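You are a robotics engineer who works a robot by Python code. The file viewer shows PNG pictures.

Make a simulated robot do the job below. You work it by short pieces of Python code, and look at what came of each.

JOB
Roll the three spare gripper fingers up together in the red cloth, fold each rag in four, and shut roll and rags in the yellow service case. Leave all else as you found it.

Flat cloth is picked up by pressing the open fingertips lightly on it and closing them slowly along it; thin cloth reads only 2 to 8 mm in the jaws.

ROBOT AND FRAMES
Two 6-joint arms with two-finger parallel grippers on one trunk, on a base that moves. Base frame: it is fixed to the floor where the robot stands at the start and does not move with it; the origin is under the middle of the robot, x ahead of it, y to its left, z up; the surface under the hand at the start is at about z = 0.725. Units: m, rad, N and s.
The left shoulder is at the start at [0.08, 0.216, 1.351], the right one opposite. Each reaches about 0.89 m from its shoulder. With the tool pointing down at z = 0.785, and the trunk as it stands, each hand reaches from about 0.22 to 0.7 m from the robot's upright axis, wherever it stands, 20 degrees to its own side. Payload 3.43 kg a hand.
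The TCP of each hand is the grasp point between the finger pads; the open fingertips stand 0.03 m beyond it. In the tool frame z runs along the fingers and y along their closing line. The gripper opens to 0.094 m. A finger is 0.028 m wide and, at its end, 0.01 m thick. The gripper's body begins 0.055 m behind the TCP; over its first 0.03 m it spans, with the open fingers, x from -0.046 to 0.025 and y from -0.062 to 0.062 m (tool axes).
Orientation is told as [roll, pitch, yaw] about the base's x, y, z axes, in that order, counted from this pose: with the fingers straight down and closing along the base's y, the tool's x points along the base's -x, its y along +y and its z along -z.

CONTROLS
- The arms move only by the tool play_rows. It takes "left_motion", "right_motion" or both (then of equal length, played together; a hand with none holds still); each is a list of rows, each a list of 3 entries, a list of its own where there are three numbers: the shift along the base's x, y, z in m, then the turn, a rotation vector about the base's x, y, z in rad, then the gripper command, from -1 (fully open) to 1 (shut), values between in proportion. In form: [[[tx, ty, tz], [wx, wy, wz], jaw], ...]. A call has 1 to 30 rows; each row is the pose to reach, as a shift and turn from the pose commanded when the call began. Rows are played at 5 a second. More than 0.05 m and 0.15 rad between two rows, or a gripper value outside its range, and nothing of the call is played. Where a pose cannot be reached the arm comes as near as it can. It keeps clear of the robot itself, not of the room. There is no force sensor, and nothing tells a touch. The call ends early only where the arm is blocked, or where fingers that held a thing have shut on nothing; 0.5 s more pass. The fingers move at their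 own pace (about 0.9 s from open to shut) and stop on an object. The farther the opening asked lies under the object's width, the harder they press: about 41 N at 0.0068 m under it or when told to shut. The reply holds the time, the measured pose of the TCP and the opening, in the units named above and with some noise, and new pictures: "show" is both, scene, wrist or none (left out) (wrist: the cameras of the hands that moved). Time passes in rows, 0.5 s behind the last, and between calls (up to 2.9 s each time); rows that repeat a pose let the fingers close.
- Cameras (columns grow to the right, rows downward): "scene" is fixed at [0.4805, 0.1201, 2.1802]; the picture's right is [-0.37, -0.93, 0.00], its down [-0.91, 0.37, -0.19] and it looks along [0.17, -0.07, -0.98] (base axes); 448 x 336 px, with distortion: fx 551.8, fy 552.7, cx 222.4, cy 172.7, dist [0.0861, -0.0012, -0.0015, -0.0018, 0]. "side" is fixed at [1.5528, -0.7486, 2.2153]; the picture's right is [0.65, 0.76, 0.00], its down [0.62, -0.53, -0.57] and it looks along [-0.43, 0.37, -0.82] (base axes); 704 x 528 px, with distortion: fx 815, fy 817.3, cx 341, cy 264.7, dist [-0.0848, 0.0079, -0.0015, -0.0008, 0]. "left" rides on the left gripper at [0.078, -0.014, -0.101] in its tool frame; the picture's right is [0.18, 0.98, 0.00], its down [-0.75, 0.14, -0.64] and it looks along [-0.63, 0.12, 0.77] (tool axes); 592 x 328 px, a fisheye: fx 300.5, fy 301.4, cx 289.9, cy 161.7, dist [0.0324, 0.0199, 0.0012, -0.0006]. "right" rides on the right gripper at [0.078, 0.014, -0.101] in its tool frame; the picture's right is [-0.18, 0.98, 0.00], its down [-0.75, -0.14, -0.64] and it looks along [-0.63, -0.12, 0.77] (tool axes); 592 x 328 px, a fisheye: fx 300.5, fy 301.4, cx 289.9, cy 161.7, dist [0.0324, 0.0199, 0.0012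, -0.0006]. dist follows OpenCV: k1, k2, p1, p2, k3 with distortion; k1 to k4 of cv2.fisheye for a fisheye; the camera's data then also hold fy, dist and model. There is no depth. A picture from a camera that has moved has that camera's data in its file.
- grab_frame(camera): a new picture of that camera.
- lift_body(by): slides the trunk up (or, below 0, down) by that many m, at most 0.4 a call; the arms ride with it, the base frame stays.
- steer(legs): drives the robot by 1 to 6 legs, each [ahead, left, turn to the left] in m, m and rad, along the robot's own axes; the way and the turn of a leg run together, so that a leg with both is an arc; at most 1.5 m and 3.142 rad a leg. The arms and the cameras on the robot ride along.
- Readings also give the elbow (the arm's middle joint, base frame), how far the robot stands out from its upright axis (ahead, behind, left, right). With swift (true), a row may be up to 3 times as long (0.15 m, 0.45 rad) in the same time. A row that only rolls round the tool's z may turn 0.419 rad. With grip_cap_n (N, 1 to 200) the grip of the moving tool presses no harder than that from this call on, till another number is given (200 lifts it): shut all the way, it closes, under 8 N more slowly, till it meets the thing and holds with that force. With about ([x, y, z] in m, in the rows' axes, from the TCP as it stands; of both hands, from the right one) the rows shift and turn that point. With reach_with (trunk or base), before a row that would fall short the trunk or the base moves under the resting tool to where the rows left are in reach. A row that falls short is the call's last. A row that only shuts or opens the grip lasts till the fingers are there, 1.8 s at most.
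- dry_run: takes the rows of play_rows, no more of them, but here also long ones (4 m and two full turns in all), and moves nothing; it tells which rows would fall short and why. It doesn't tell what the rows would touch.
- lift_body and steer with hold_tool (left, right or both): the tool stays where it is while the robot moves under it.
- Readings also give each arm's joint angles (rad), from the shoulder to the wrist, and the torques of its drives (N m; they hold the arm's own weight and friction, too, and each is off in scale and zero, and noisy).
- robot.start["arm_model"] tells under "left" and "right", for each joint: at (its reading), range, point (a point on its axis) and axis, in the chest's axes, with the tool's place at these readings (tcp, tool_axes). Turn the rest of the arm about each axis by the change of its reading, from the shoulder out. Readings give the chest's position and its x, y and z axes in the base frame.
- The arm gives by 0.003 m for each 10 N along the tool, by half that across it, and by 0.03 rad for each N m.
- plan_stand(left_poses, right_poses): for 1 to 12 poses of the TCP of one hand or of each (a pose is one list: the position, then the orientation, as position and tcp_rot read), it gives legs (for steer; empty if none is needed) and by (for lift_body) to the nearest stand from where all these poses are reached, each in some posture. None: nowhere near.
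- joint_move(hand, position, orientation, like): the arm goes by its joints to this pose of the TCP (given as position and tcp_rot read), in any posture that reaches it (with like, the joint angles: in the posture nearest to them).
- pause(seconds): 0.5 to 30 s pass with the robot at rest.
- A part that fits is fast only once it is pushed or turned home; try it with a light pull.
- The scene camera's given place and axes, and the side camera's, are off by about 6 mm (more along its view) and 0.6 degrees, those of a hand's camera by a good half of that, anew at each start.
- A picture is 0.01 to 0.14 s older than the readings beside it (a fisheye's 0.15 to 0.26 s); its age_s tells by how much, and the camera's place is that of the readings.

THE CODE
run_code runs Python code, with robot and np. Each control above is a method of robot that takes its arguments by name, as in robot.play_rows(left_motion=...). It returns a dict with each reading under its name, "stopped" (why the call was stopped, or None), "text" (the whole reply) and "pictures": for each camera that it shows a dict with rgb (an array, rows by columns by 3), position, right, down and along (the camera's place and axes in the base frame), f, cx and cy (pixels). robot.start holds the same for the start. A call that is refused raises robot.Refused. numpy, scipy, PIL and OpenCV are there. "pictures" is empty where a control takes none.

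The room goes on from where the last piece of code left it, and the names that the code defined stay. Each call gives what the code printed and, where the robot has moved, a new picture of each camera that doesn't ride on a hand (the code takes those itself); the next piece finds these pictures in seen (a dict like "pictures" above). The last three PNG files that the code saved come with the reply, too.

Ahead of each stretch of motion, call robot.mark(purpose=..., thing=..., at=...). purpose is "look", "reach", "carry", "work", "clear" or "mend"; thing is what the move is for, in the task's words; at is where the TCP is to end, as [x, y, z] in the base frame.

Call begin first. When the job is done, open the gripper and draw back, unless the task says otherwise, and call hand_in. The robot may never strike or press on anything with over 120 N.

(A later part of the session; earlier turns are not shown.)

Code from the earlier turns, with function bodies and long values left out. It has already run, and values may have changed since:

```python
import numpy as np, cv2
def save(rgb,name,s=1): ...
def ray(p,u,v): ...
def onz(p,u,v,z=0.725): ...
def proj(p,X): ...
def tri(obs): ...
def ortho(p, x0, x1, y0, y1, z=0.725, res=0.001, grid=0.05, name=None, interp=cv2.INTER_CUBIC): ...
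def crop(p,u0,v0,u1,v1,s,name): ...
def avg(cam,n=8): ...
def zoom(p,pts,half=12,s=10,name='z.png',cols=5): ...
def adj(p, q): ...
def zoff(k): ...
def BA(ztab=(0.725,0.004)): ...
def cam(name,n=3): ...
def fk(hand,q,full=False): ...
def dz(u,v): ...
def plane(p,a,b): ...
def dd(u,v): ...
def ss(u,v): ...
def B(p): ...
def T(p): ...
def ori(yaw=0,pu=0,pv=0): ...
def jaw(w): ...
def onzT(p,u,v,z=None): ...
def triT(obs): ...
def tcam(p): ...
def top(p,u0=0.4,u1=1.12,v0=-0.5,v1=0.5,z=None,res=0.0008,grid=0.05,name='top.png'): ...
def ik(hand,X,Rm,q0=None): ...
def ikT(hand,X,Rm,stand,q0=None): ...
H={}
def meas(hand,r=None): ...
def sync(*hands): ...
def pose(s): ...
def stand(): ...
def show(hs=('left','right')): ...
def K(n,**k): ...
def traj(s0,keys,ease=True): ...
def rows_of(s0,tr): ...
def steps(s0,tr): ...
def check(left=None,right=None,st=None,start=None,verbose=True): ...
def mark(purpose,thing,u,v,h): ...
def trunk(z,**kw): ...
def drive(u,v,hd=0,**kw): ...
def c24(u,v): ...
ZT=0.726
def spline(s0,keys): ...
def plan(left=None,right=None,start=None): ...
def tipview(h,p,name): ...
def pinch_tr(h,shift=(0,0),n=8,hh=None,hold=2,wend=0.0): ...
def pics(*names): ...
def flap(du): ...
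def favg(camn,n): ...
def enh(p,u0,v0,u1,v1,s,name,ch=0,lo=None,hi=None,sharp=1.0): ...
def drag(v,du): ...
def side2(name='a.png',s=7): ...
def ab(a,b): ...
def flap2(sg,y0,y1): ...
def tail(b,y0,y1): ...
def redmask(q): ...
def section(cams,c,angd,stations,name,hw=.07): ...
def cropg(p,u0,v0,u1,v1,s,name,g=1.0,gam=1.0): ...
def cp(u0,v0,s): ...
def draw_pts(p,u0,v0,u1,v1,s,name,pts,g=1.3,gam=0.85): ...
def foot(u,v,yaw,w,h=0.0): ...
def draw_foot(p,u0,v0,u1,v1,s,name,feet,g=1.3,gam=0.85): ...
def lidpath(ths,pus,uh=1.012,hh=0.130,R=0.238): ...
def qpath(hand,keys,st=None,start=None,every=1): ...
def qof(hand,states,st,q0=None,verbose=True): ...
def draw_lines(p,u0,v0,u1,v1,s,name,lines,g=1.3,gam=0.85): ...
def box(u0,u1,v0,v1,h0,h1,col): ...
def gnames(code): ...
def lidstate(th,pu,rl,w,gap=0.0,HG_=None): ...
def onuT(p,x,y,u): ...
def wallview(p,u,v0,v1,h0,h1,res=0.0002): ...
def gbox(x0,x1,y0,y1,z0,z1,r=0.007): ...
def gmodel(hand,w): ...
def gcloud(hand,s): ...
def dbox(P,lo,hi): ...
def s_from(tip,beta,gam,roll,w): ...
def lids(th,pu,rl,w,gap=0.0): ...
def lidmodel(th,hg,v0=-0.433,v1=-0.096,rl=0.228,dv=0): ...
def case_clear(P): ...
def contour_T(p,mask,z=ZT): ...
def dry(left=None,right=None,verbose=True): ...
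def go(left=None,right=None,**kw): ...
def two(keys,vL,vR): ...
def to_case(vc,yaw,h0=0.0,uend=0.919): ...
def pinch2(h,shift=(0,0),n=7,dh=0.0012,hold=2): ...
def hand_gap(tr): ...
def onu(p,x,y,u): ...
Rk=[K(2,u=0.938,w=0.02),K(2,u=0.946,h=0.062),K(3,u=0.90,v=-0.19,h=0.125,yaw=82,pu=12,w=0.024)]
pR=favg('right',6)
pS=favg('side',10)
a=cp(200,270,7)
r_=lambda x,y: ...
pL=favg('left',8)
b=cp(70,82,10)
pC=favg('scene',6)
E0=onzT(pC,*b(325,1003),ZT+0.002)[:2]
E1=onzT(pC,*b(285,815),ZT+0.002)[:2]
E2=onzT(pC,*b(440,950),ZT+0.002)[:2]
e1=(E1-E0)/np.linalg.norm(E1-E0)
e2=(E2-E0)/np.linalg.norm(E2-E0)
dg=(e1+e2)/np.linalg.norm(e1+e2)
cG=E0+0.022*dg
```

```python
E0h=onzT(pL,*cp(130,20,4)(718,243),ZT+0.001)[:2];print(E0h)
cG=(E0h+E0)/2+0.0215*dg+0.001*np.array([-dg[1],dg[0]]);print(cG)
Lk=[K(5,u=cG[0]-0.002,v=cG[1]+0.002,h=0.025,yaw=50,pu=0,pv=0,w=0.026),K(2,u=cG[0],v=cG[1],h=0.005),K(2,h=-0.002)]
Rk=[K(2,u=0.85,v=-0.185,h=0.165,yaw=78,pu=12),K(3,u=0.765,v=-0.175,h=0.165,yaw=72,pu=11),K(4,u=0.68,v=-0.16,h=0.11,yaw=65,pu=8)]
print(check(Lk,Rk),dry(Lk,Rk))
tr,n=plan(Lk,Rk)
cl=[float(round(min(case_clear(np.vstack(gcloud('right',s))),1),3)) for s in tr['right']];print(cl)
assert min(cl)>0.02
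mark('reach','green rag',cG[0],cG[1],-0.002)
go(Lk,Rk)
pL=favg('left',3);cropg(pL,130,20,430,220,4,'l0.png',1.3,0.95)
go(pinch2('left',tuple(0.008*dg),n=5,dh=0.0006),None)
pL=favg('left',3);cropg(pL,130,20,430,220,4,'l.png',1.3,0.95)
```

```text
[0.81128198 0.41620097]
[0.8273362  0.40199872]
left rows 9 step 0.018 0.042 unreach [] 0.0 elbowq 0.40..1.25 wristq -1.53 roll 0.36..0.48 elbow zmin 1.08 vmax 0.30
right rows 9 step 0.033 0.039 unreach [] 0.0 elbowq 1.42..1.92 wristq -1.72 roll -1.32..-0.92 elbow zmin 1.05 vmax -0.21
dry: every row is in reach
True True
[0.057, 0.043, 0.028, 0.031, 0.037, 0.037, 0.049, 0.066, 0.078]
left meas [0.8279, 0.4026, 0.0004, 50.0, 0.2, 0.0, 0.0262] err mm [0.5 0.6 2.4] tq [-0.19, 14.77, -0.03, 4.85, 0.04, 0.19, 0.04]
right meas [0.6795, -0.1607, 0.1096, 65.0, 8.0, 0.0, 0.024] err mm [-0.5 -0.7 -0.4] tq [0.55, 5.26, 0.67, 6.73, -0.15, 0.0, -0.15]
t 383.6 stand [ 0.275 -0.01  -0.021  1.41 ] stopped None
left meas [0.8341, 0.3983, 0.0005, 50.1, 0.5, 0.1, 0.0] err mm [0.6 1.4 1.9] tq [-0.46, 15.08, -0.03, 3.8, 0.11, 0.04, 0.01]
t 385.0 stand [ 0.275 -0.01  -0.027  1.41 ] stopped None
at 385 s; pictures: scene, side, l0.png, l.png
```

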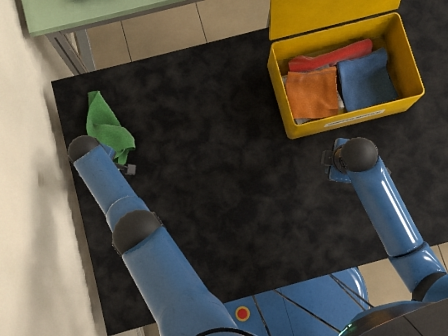

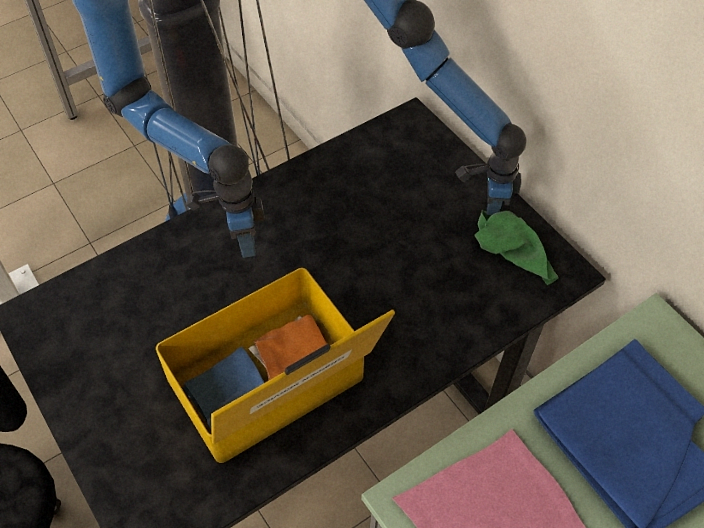

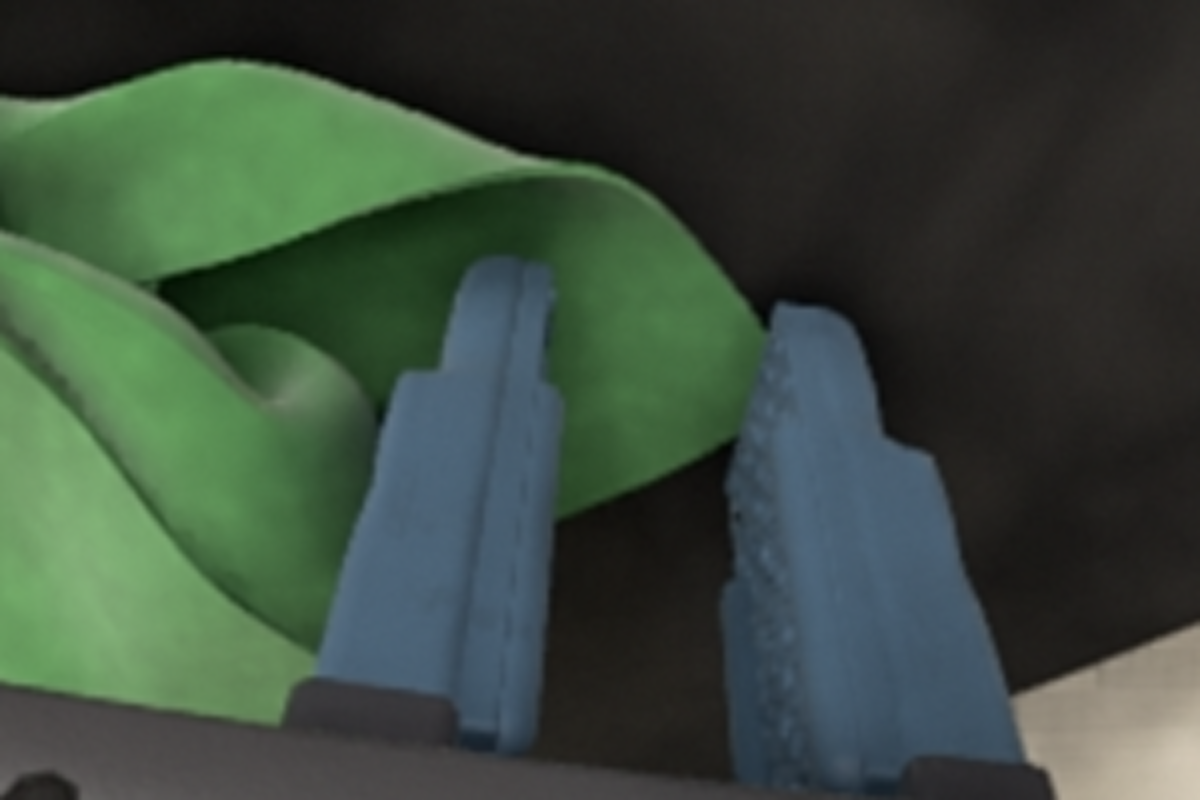

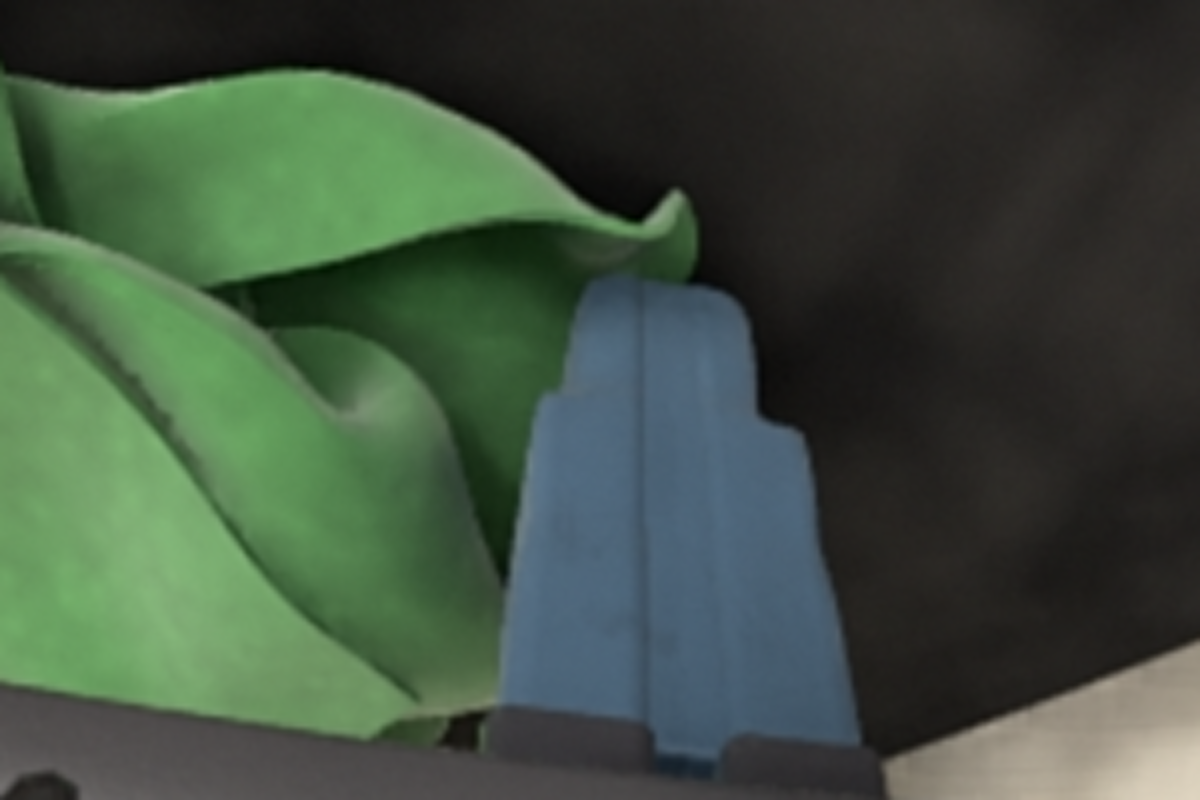

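```python
go([K(2,u=0.831,v=0.399,h=0.016)],None)
pL=favg('left',3);cropg(pL,130,20,430,220,4,'l.png',1.3,0.95)
pS=favg('side',8);cropg(pS,455,170,545,260,11,'a.png',1.5,0.9)
```

```text
left meas [0.8308, 0.3988, 0.0159, 50.1, 0.4, 0.0, 0.0] err mm [-0.2 -0.2 -0.1] tq [0.43, 17.35, 0.07, 5.95, -0.07, 0.08, -0.07]
t 385.9 stand [ 0.275 -0.009 -0.027  1.41 ] stopped None
at 386 s; pictures: scene, side, l.png, a.png
```

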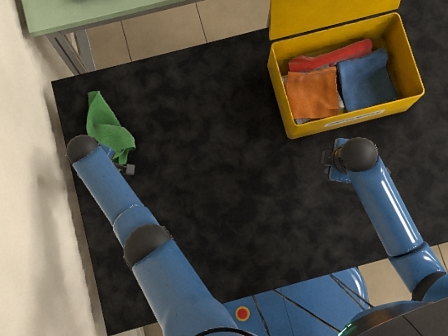

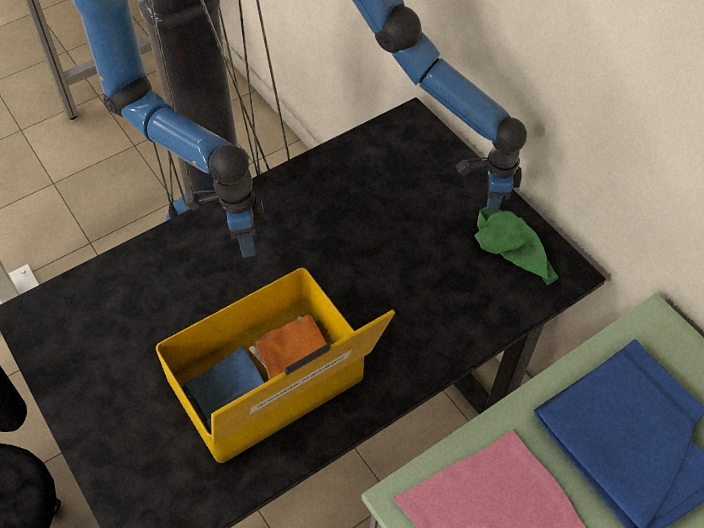

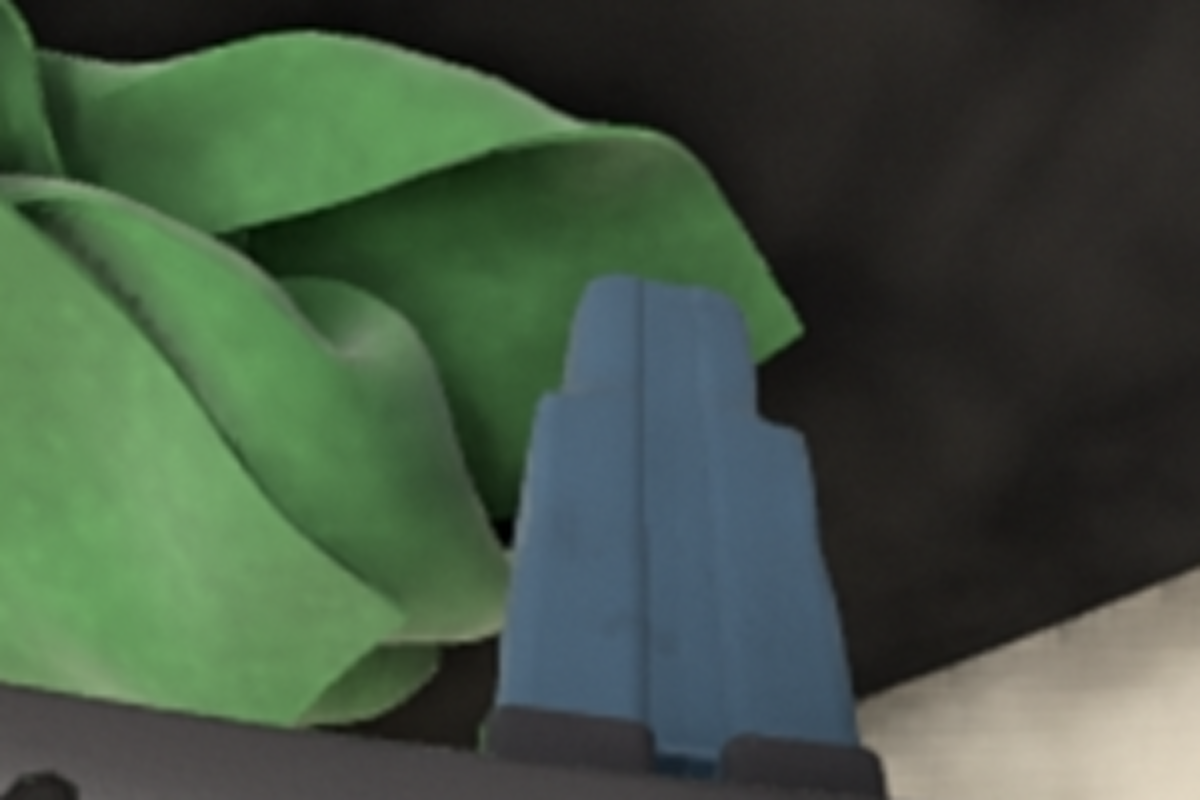

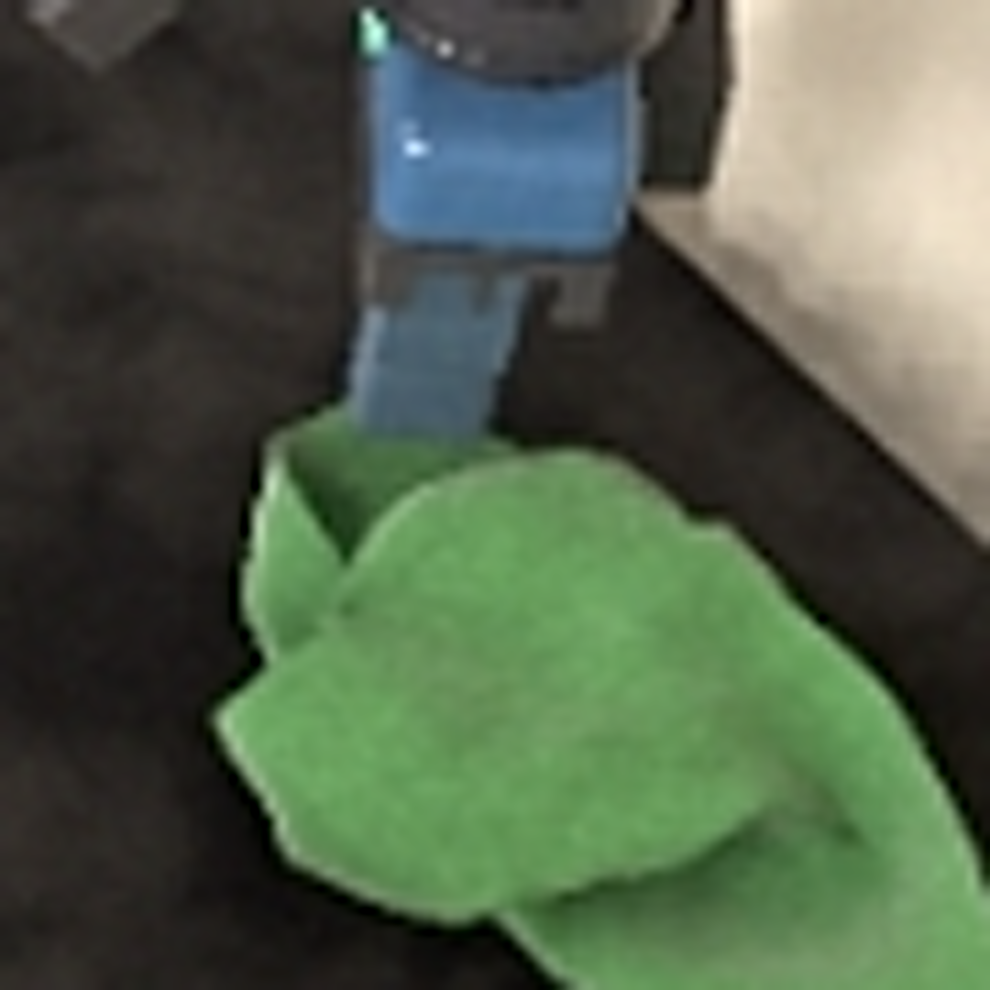

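```python
c=cp(130,20,4)
G0=onzT(pL,*c(803,330),ZT+0.001)[:2];G2=onzT(pL,*c(720,195),ZT+0.002)[:2];G3=onzT(pL,*c(505,522),ZT+0.001)[:2]
eh=(G2-G0)/np.linalg.norm(G2-G0);ew=(G3-G0)/np.linalg.norm(G3-G0);print(G0,G2,G3,eh,ew)
yw=np.degrees(np.arctan2(eh[0],-eh[1]));print(yw)
nh=np.array([-eh[1],eh[0]])
cG=G0+0.0235*eh+0.005*nh
draw_foot(pL,130,20,430,220,4,'l.png',[(cG[0],cG[1],yw,0.028,0.001)],1.3,0.95);print(cG)
qof('left',[[cG[0],cG[1],0,yw,0,0,0.027]],stand())
```

```text
[0.8136427  0.41335741] [0.81437324 0.38892806] [0.86983815 0.42175393] [ 0.02989083 -0.99955317] [0.98902088 0.14777582]
1.712873314835404
[0.8193429  0.39001737]
[0.819 0.39  0.    1.713 0.    0.   ] q [ 0.38  0.56  0.6  -0.   -1.16 -0.35] e0.000 el [0.56 0.29 1.12] wr [0.82 0.39 0.96]
at 386 s; pictures: l.png
```

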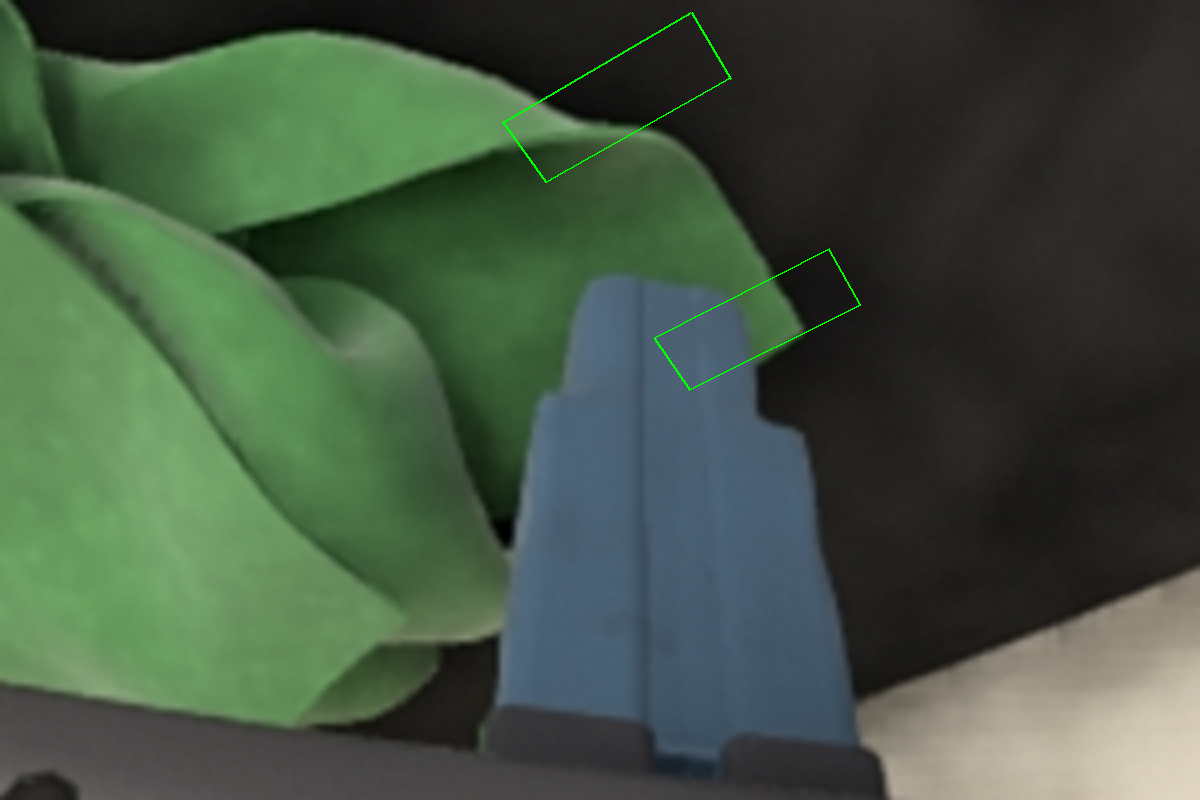

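```python
cG=G0+0.023*eh+0.004*nh
c0=cG-0.009*eh
Lk=[K(6,u=c0[0],v=c0[1]+0.001,h=0.016,yaw=4,pu=0,pv=0,w=0.026),K(2,u=cG[0],v=cG[1],h=0.003,yaw=3,w=0.029),K(2,h=-0.0035)]
print(check(Lk,None))
mark('mend','green rag',cG[0],cG[1],-0.0035)
go(Lk,None)
pL=favg('left',3);cropg(pL,130,20,430,220,4,'l.png',1.3,0.95)
pS=favg('side',8);cropg(pS,455,170,545,260,11,'a.png',1.5,0.9)
```

```text
left rows 12 step 0.009 0.148 unreach [] 0.0 elbowq 0.57..0.72 wristq -1.24 roll -0.33..0.40 elbow zmin 1.11 vmax 0.29
True
left meas [0.819, 0.391, 0.0003, 2.9, 0.2, -0.2, 0.0275] err mm [0.7 0.6 3.8] tq [0.1, 12.6, 0.17, 4.45, -0.05, 0.23, -0.01]
t 388.7 stand [ 0.274 -0.01  -0.027  1.41 ] stopped None
at 389 s; pictures: scene, side, l.png, a.png
```

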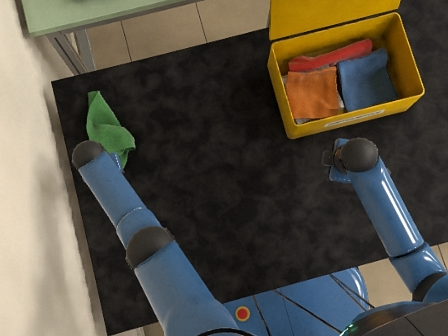

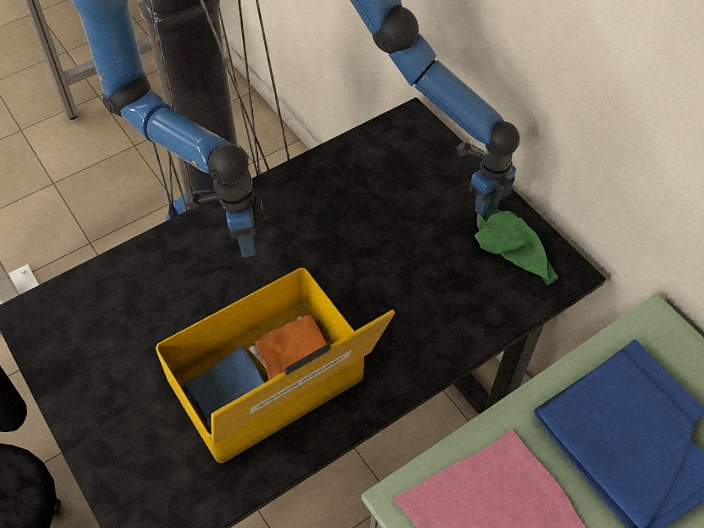

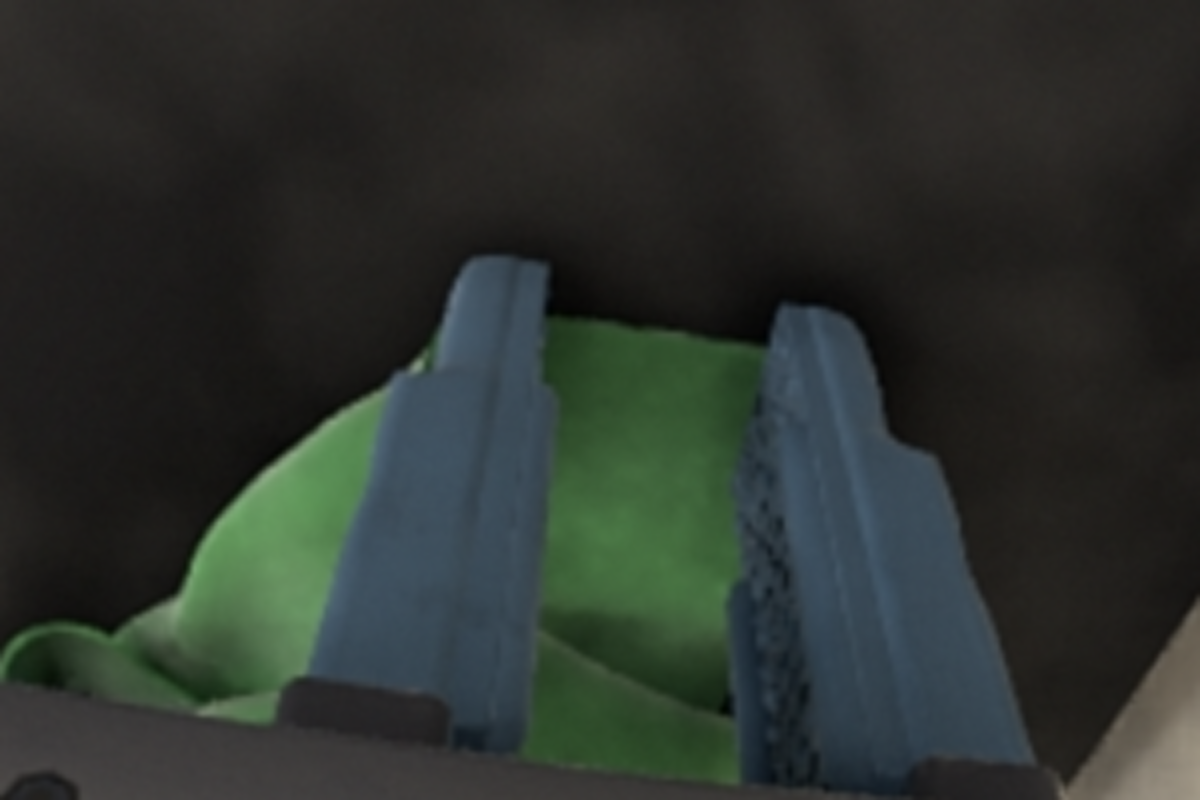

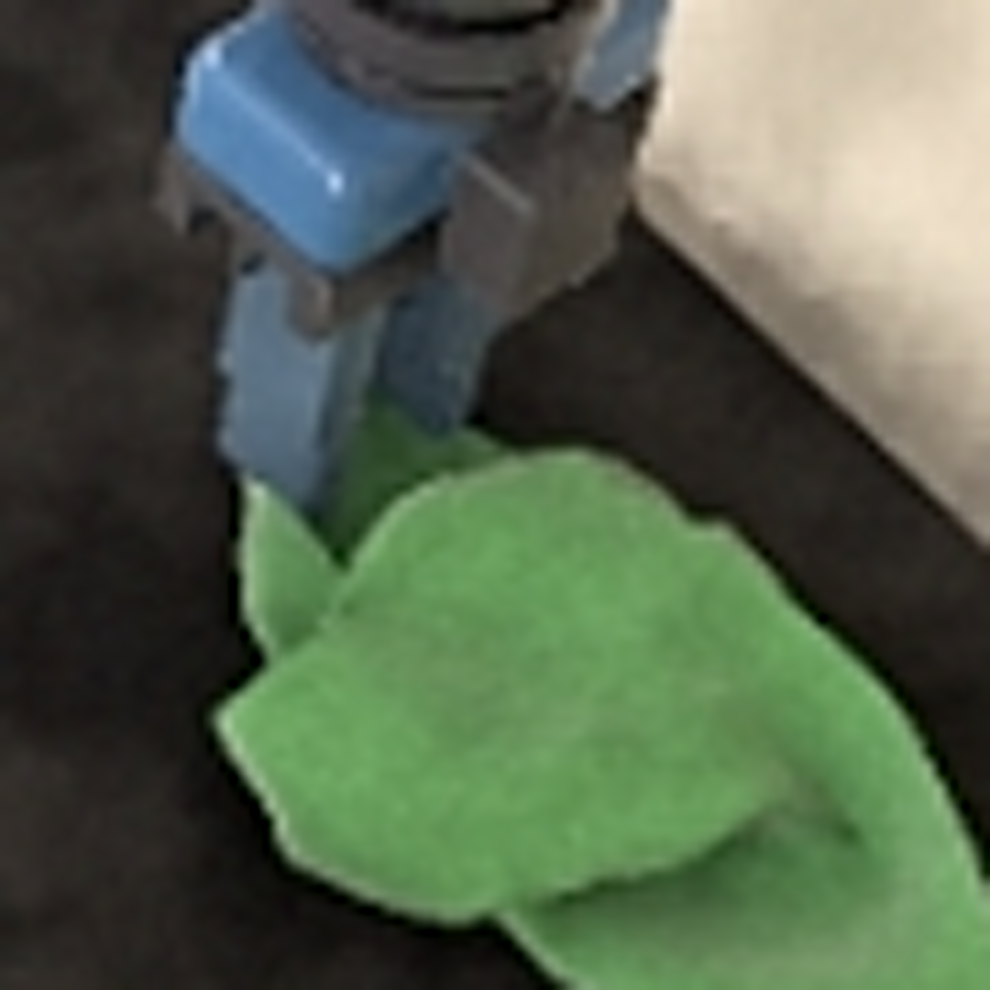

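```python
go(pinch2('left',tuple(0.004*eh),n=8,dh=0.001),None)
pL=favg('left',3);cropg(pL,130,20,430,220,4,'l.png',1.3,0.95)
pS=favg('side',8);cropg(pS,455,170,545,260,11,'a.png',1.5,0.9)
```

```text
left meas [0.8199, 0.387, 0.0004, 3.2, 0.3, 0.1, 0.0025] err mm [1.5 0.5 2.9] tq [-0.72, 13.31, 0.05, 4.15, 0.29, -0.07, 0.02]
t 392.9 stand [ 0.275 -0.01  -0.021  1.41 ] stopped None
at 393 s; pictures: scene, side, l.png, a.png
```

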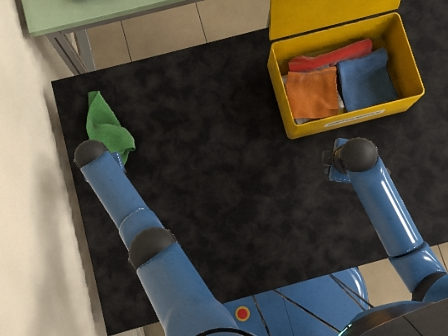

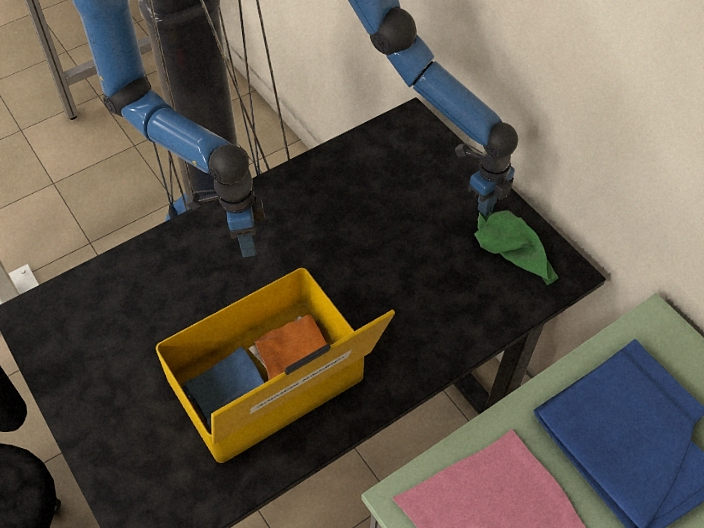

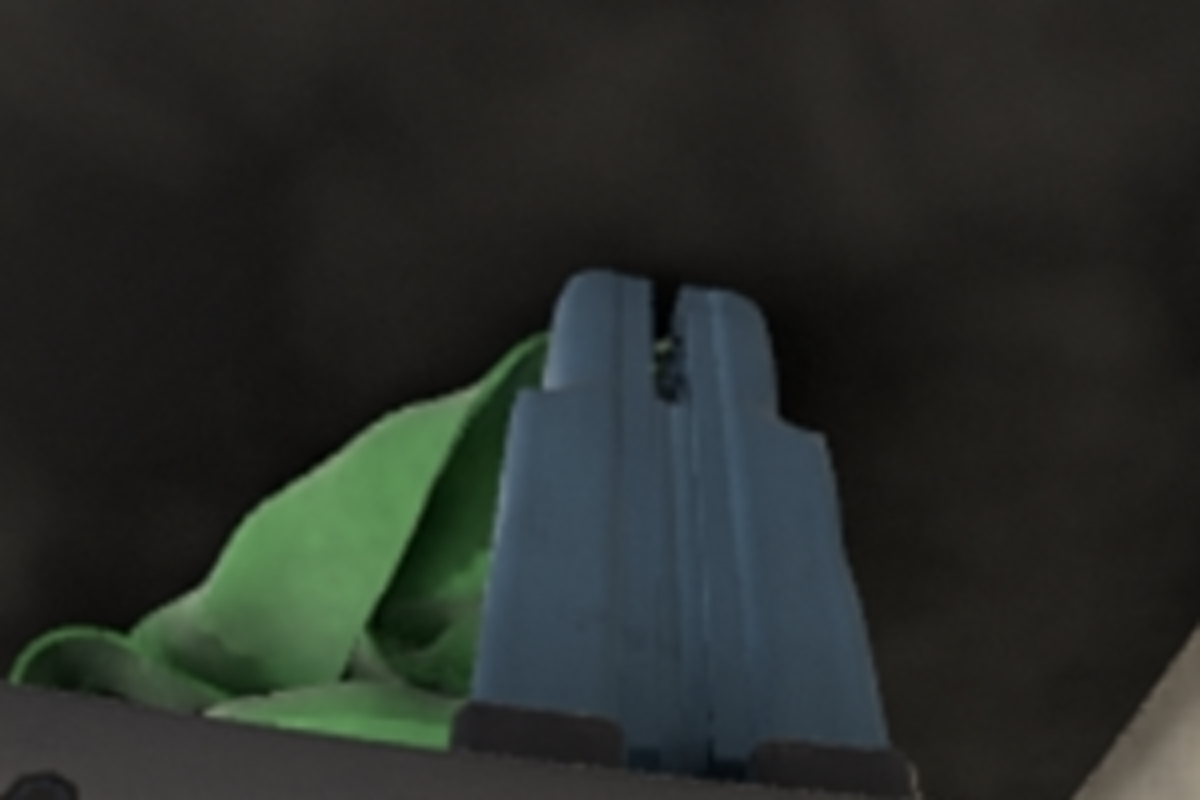

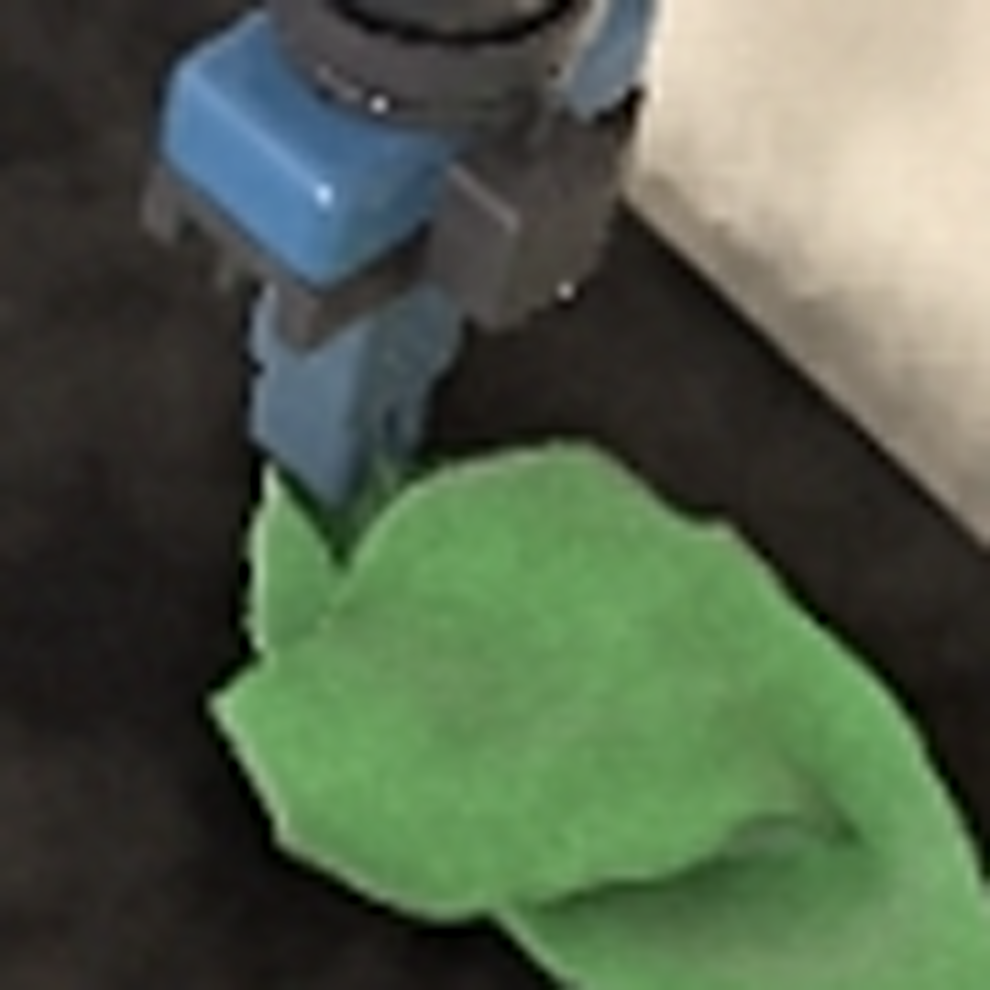

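```python
Lk=[K(2,u=0.812,v=0.382,h=0.025,pu=3),K(5,u=0.76,v=0.28,h=0.18,pu=14),K(6,u=0.69,v=0.13,h=0.35,pu=30,yaw=0)]
print(check(Lk,None),dry(Lk,None))
mark('work','green rag',0.69,0.13,0.42)
go(Lk,None)
trunk(1.48)
pS=favg('side',10);cropg(pS,280,60,440,290,5,'a.png',1.5,0.9)
pR=favg('right',4);cropg(pR,0,0,592,328,2,'r.png',1.1,0.95)
pL=favg('left',4);cropg(pL,0,0,592,328,2,'l.png',1.2,0.95)
```

```text
left rows 13 step 0.047 0.057 unreach [12] 0.0022 elbowq 0.77..2.57 wristq -2.00 roll -0.33..0.22 elbow zmin 1.05 vmax 0.28
dry: left hand would fall short: row 13 (row 13: joint 3, 5 at its end (1 is at the shoulder); short by 0.008 m and 0.017 rad; the last pose is in reach with the trunk moved by 0.05 m; with reach_with the robot looks for a place from which the rows are in reach)
False False
dry: left hand would fall short: row 13 (row 13: joint 3, 5 at its end (1 is at the shoulder); short by 0.008 m and 0.017 rad; the last pose is in reach with the trunk moved by 0.05 m; with reach_with the robot looks for a place from which the rows are in reach)
Traceback (most recent call last):
  File "code197", line 4, in <module>
    go(Lk,None)
    ~~^^^^^^^^^
  File "code109", line 11, in go
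    dry(left,right);raise RuntimeError('dry run not ok')
                    ^^^^^^^^^^^^^^^^^^^^^^^^^^^^^^^^^^^^
RuntimeError: dry run not ok
at 393 s; pictures: scene, side
```

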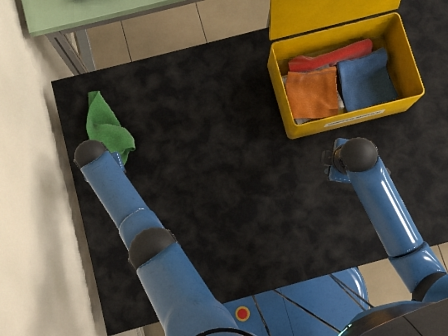

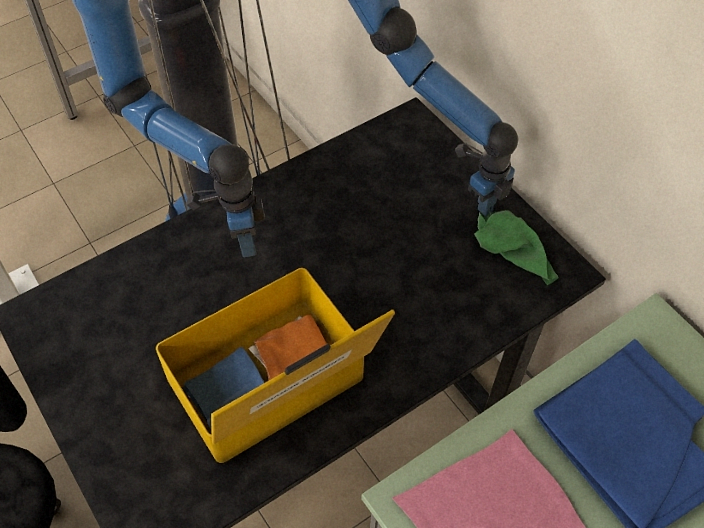

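```python
Lk=[K(2,u=0.812,v=0.382,h=0.025,pu=3),K(5,u=0.775,v=0.27,h=0.175,pu=14),K(6,u=0.725,v=0.09,h=0.33,pu=29,yaw=0,pv=-4)]
print(check(Lk,None),dry(Lk,None))
mark('work','green rag',0.725,0.09,0.42)
go(Lk,None)
trunk(1.495)
pS=favg('side',10);cropg(pS,280,80,440,310,5,'a.png',1.5,0.9)
pR=favg('right',4);cropg(pR,0,0,592,328,2,'r.png',1.1,0.95)
pL=favg('left',4);cropg(pL,0,0,592,328,2,'l.png',1.2,0.95)
```

```text
left rows 13 step 0.048 0.055 unreach [] 0.0 elbowq 0.77..2.42 wristq -1.92 roll -0.33..0.30 elbow zmin 1.05 vmax 0.28
dry: every row is in reach
True True
left meas [0.725, 0.09, 0.3298, 0.0, 29.3, -4.2, 0.0022] err mm [ 0.   0.  -0.2] tq [0.35, 6.89, 0.11, 6.36, -0.01, 0.65, -0.04]
t 396.0 stand [ 0.276 -0.009 -0.021  1.41 ] stopped None
left meas [0.724, 0.09, 0.4145, 0.0, 29.3, -4.2, 0.0022] err mm [0. 0. 0.] tq [-0.01, 7.61, -0.15, 6.25, -0.06, 0.5, -0.09]
right meas [0.6792, -0.1597, 0.1949, 65.0, 7.8, 0.0, 0.024] err mm [0. 0. 0.] tq [0.14, 4.74, 0.73, 7.11, -0.23, 0.03, -0.11]
t 397.9 stand [ 0.275 -0.009 -0.027  1.495] stopped None
at 400 s; pictures: scene, side, a.png, r.png, l.png
```

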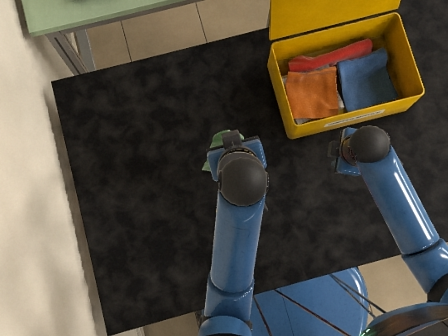

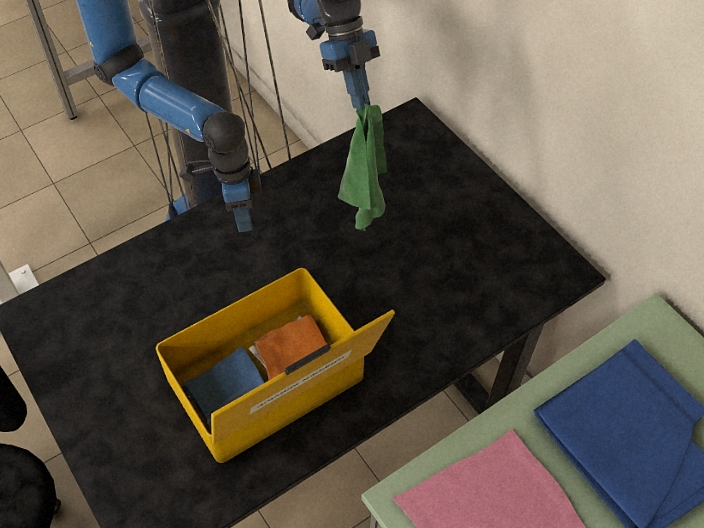

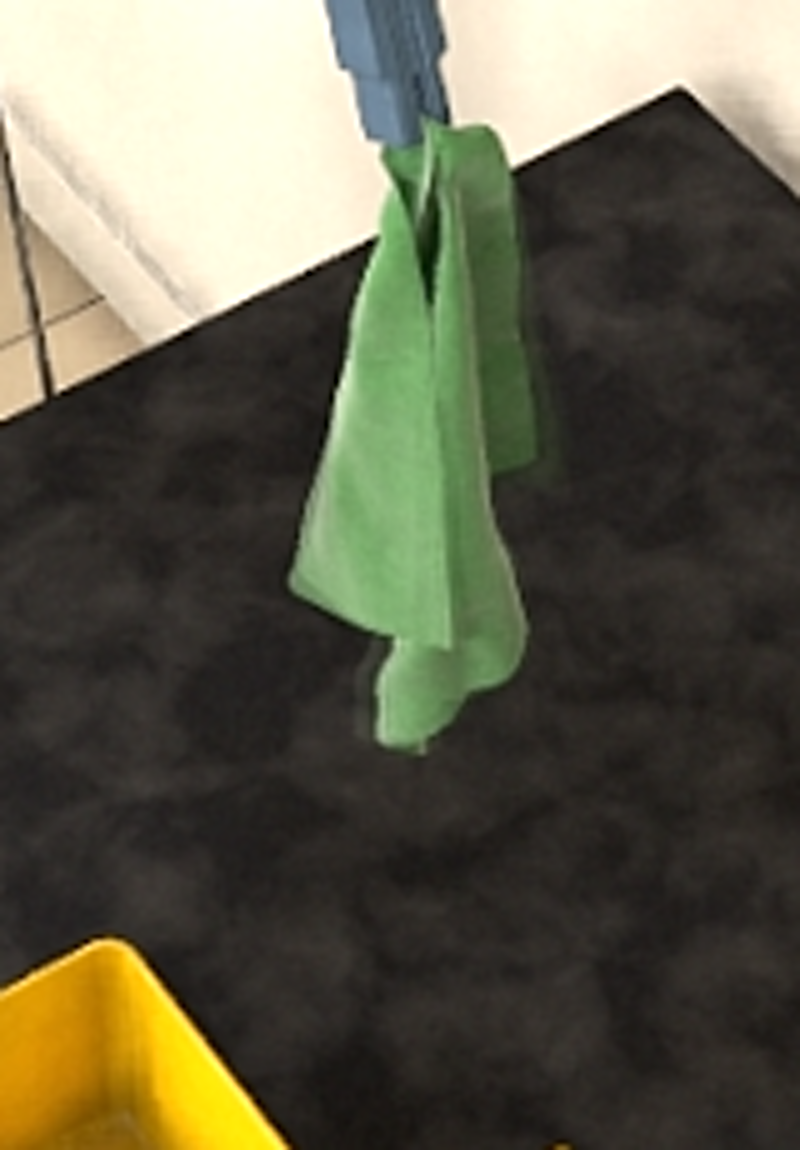

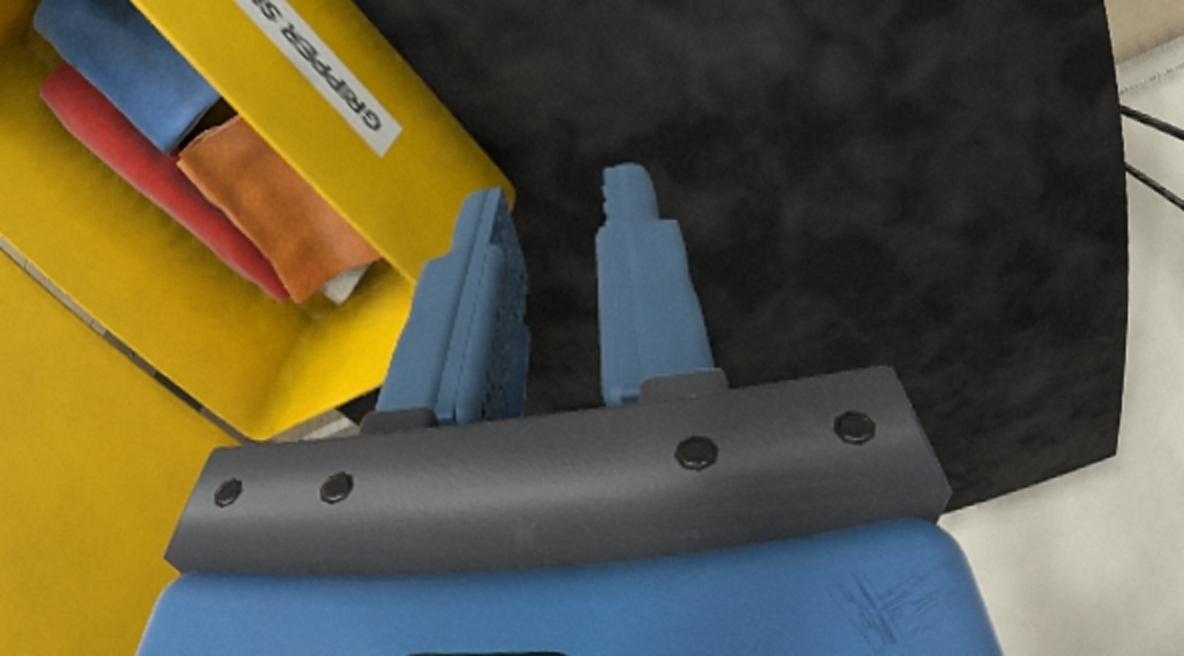

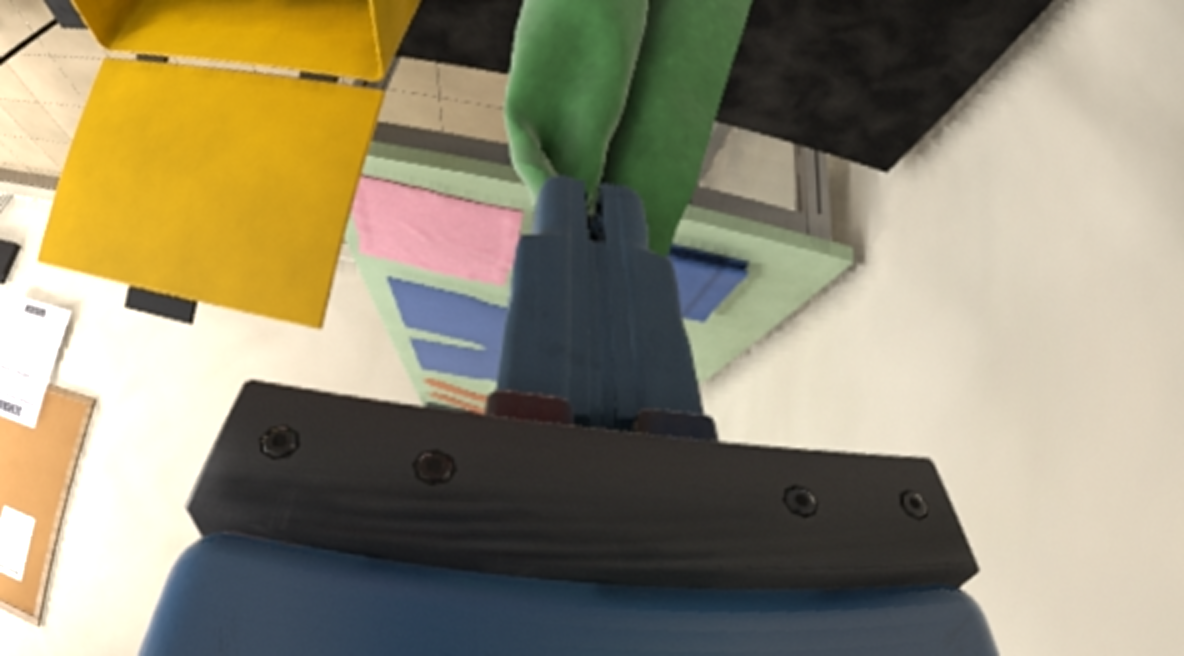

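```python
pS=favg('side',12);cropg(pS,320,95,410,240,8,'a.png',1.5,0.9)
pC=favg('scene',12);cropg(pC,190,115,280,200,12,'b.png',1.3,0.95)
tipL=H['left'][:3]+[0,0,ZT]
def onsphere(p,x,y,C,r):
    a=onzT(p,x,y,ZT);b=onzT(p,x,y,ZT+0.3);d=(b-a)/np.linalg.norm(b-a);w=a-C;bb=w@d;disc=bb*bb-(w@w-r*r)
    return a+d*(-bb-np.sqrt(max(disc,0)))-[0,0,ZT]
c=cp(280,80,5)
for nm,xy,rs in [('P',(450,650),(0.24,0.25,0.26)),('Q',(538,465),(0.26,0.27,0.28)),('diag',(425,752),(0.36,0.375)),('flute',(290,585),(0.255,0.27))]:
    print(nm,[np.round(onsphere(pS,*c(*xy),tipL,r),3) for r in rs])
```

```text
P [array([0.781, 0.076, 0.182]), array([0.773, 0.082, 0.169]), array([0.765, 0.088, 0.158])]
Q [array([0.71 , 0.173, 0.168]), array([0.704, 0.178, 0.16 ]), array([0.699, 0.183, 0.151])]
diag [array([0.74 , 0.096, 0.055]), array([0.731, 0.103, 0.04 ])]
flute [array([0.702, 0.049, 0.164]), array([0.692, 0.056, 0.149])]
at 400 s; pictures: a.png, b.png
```

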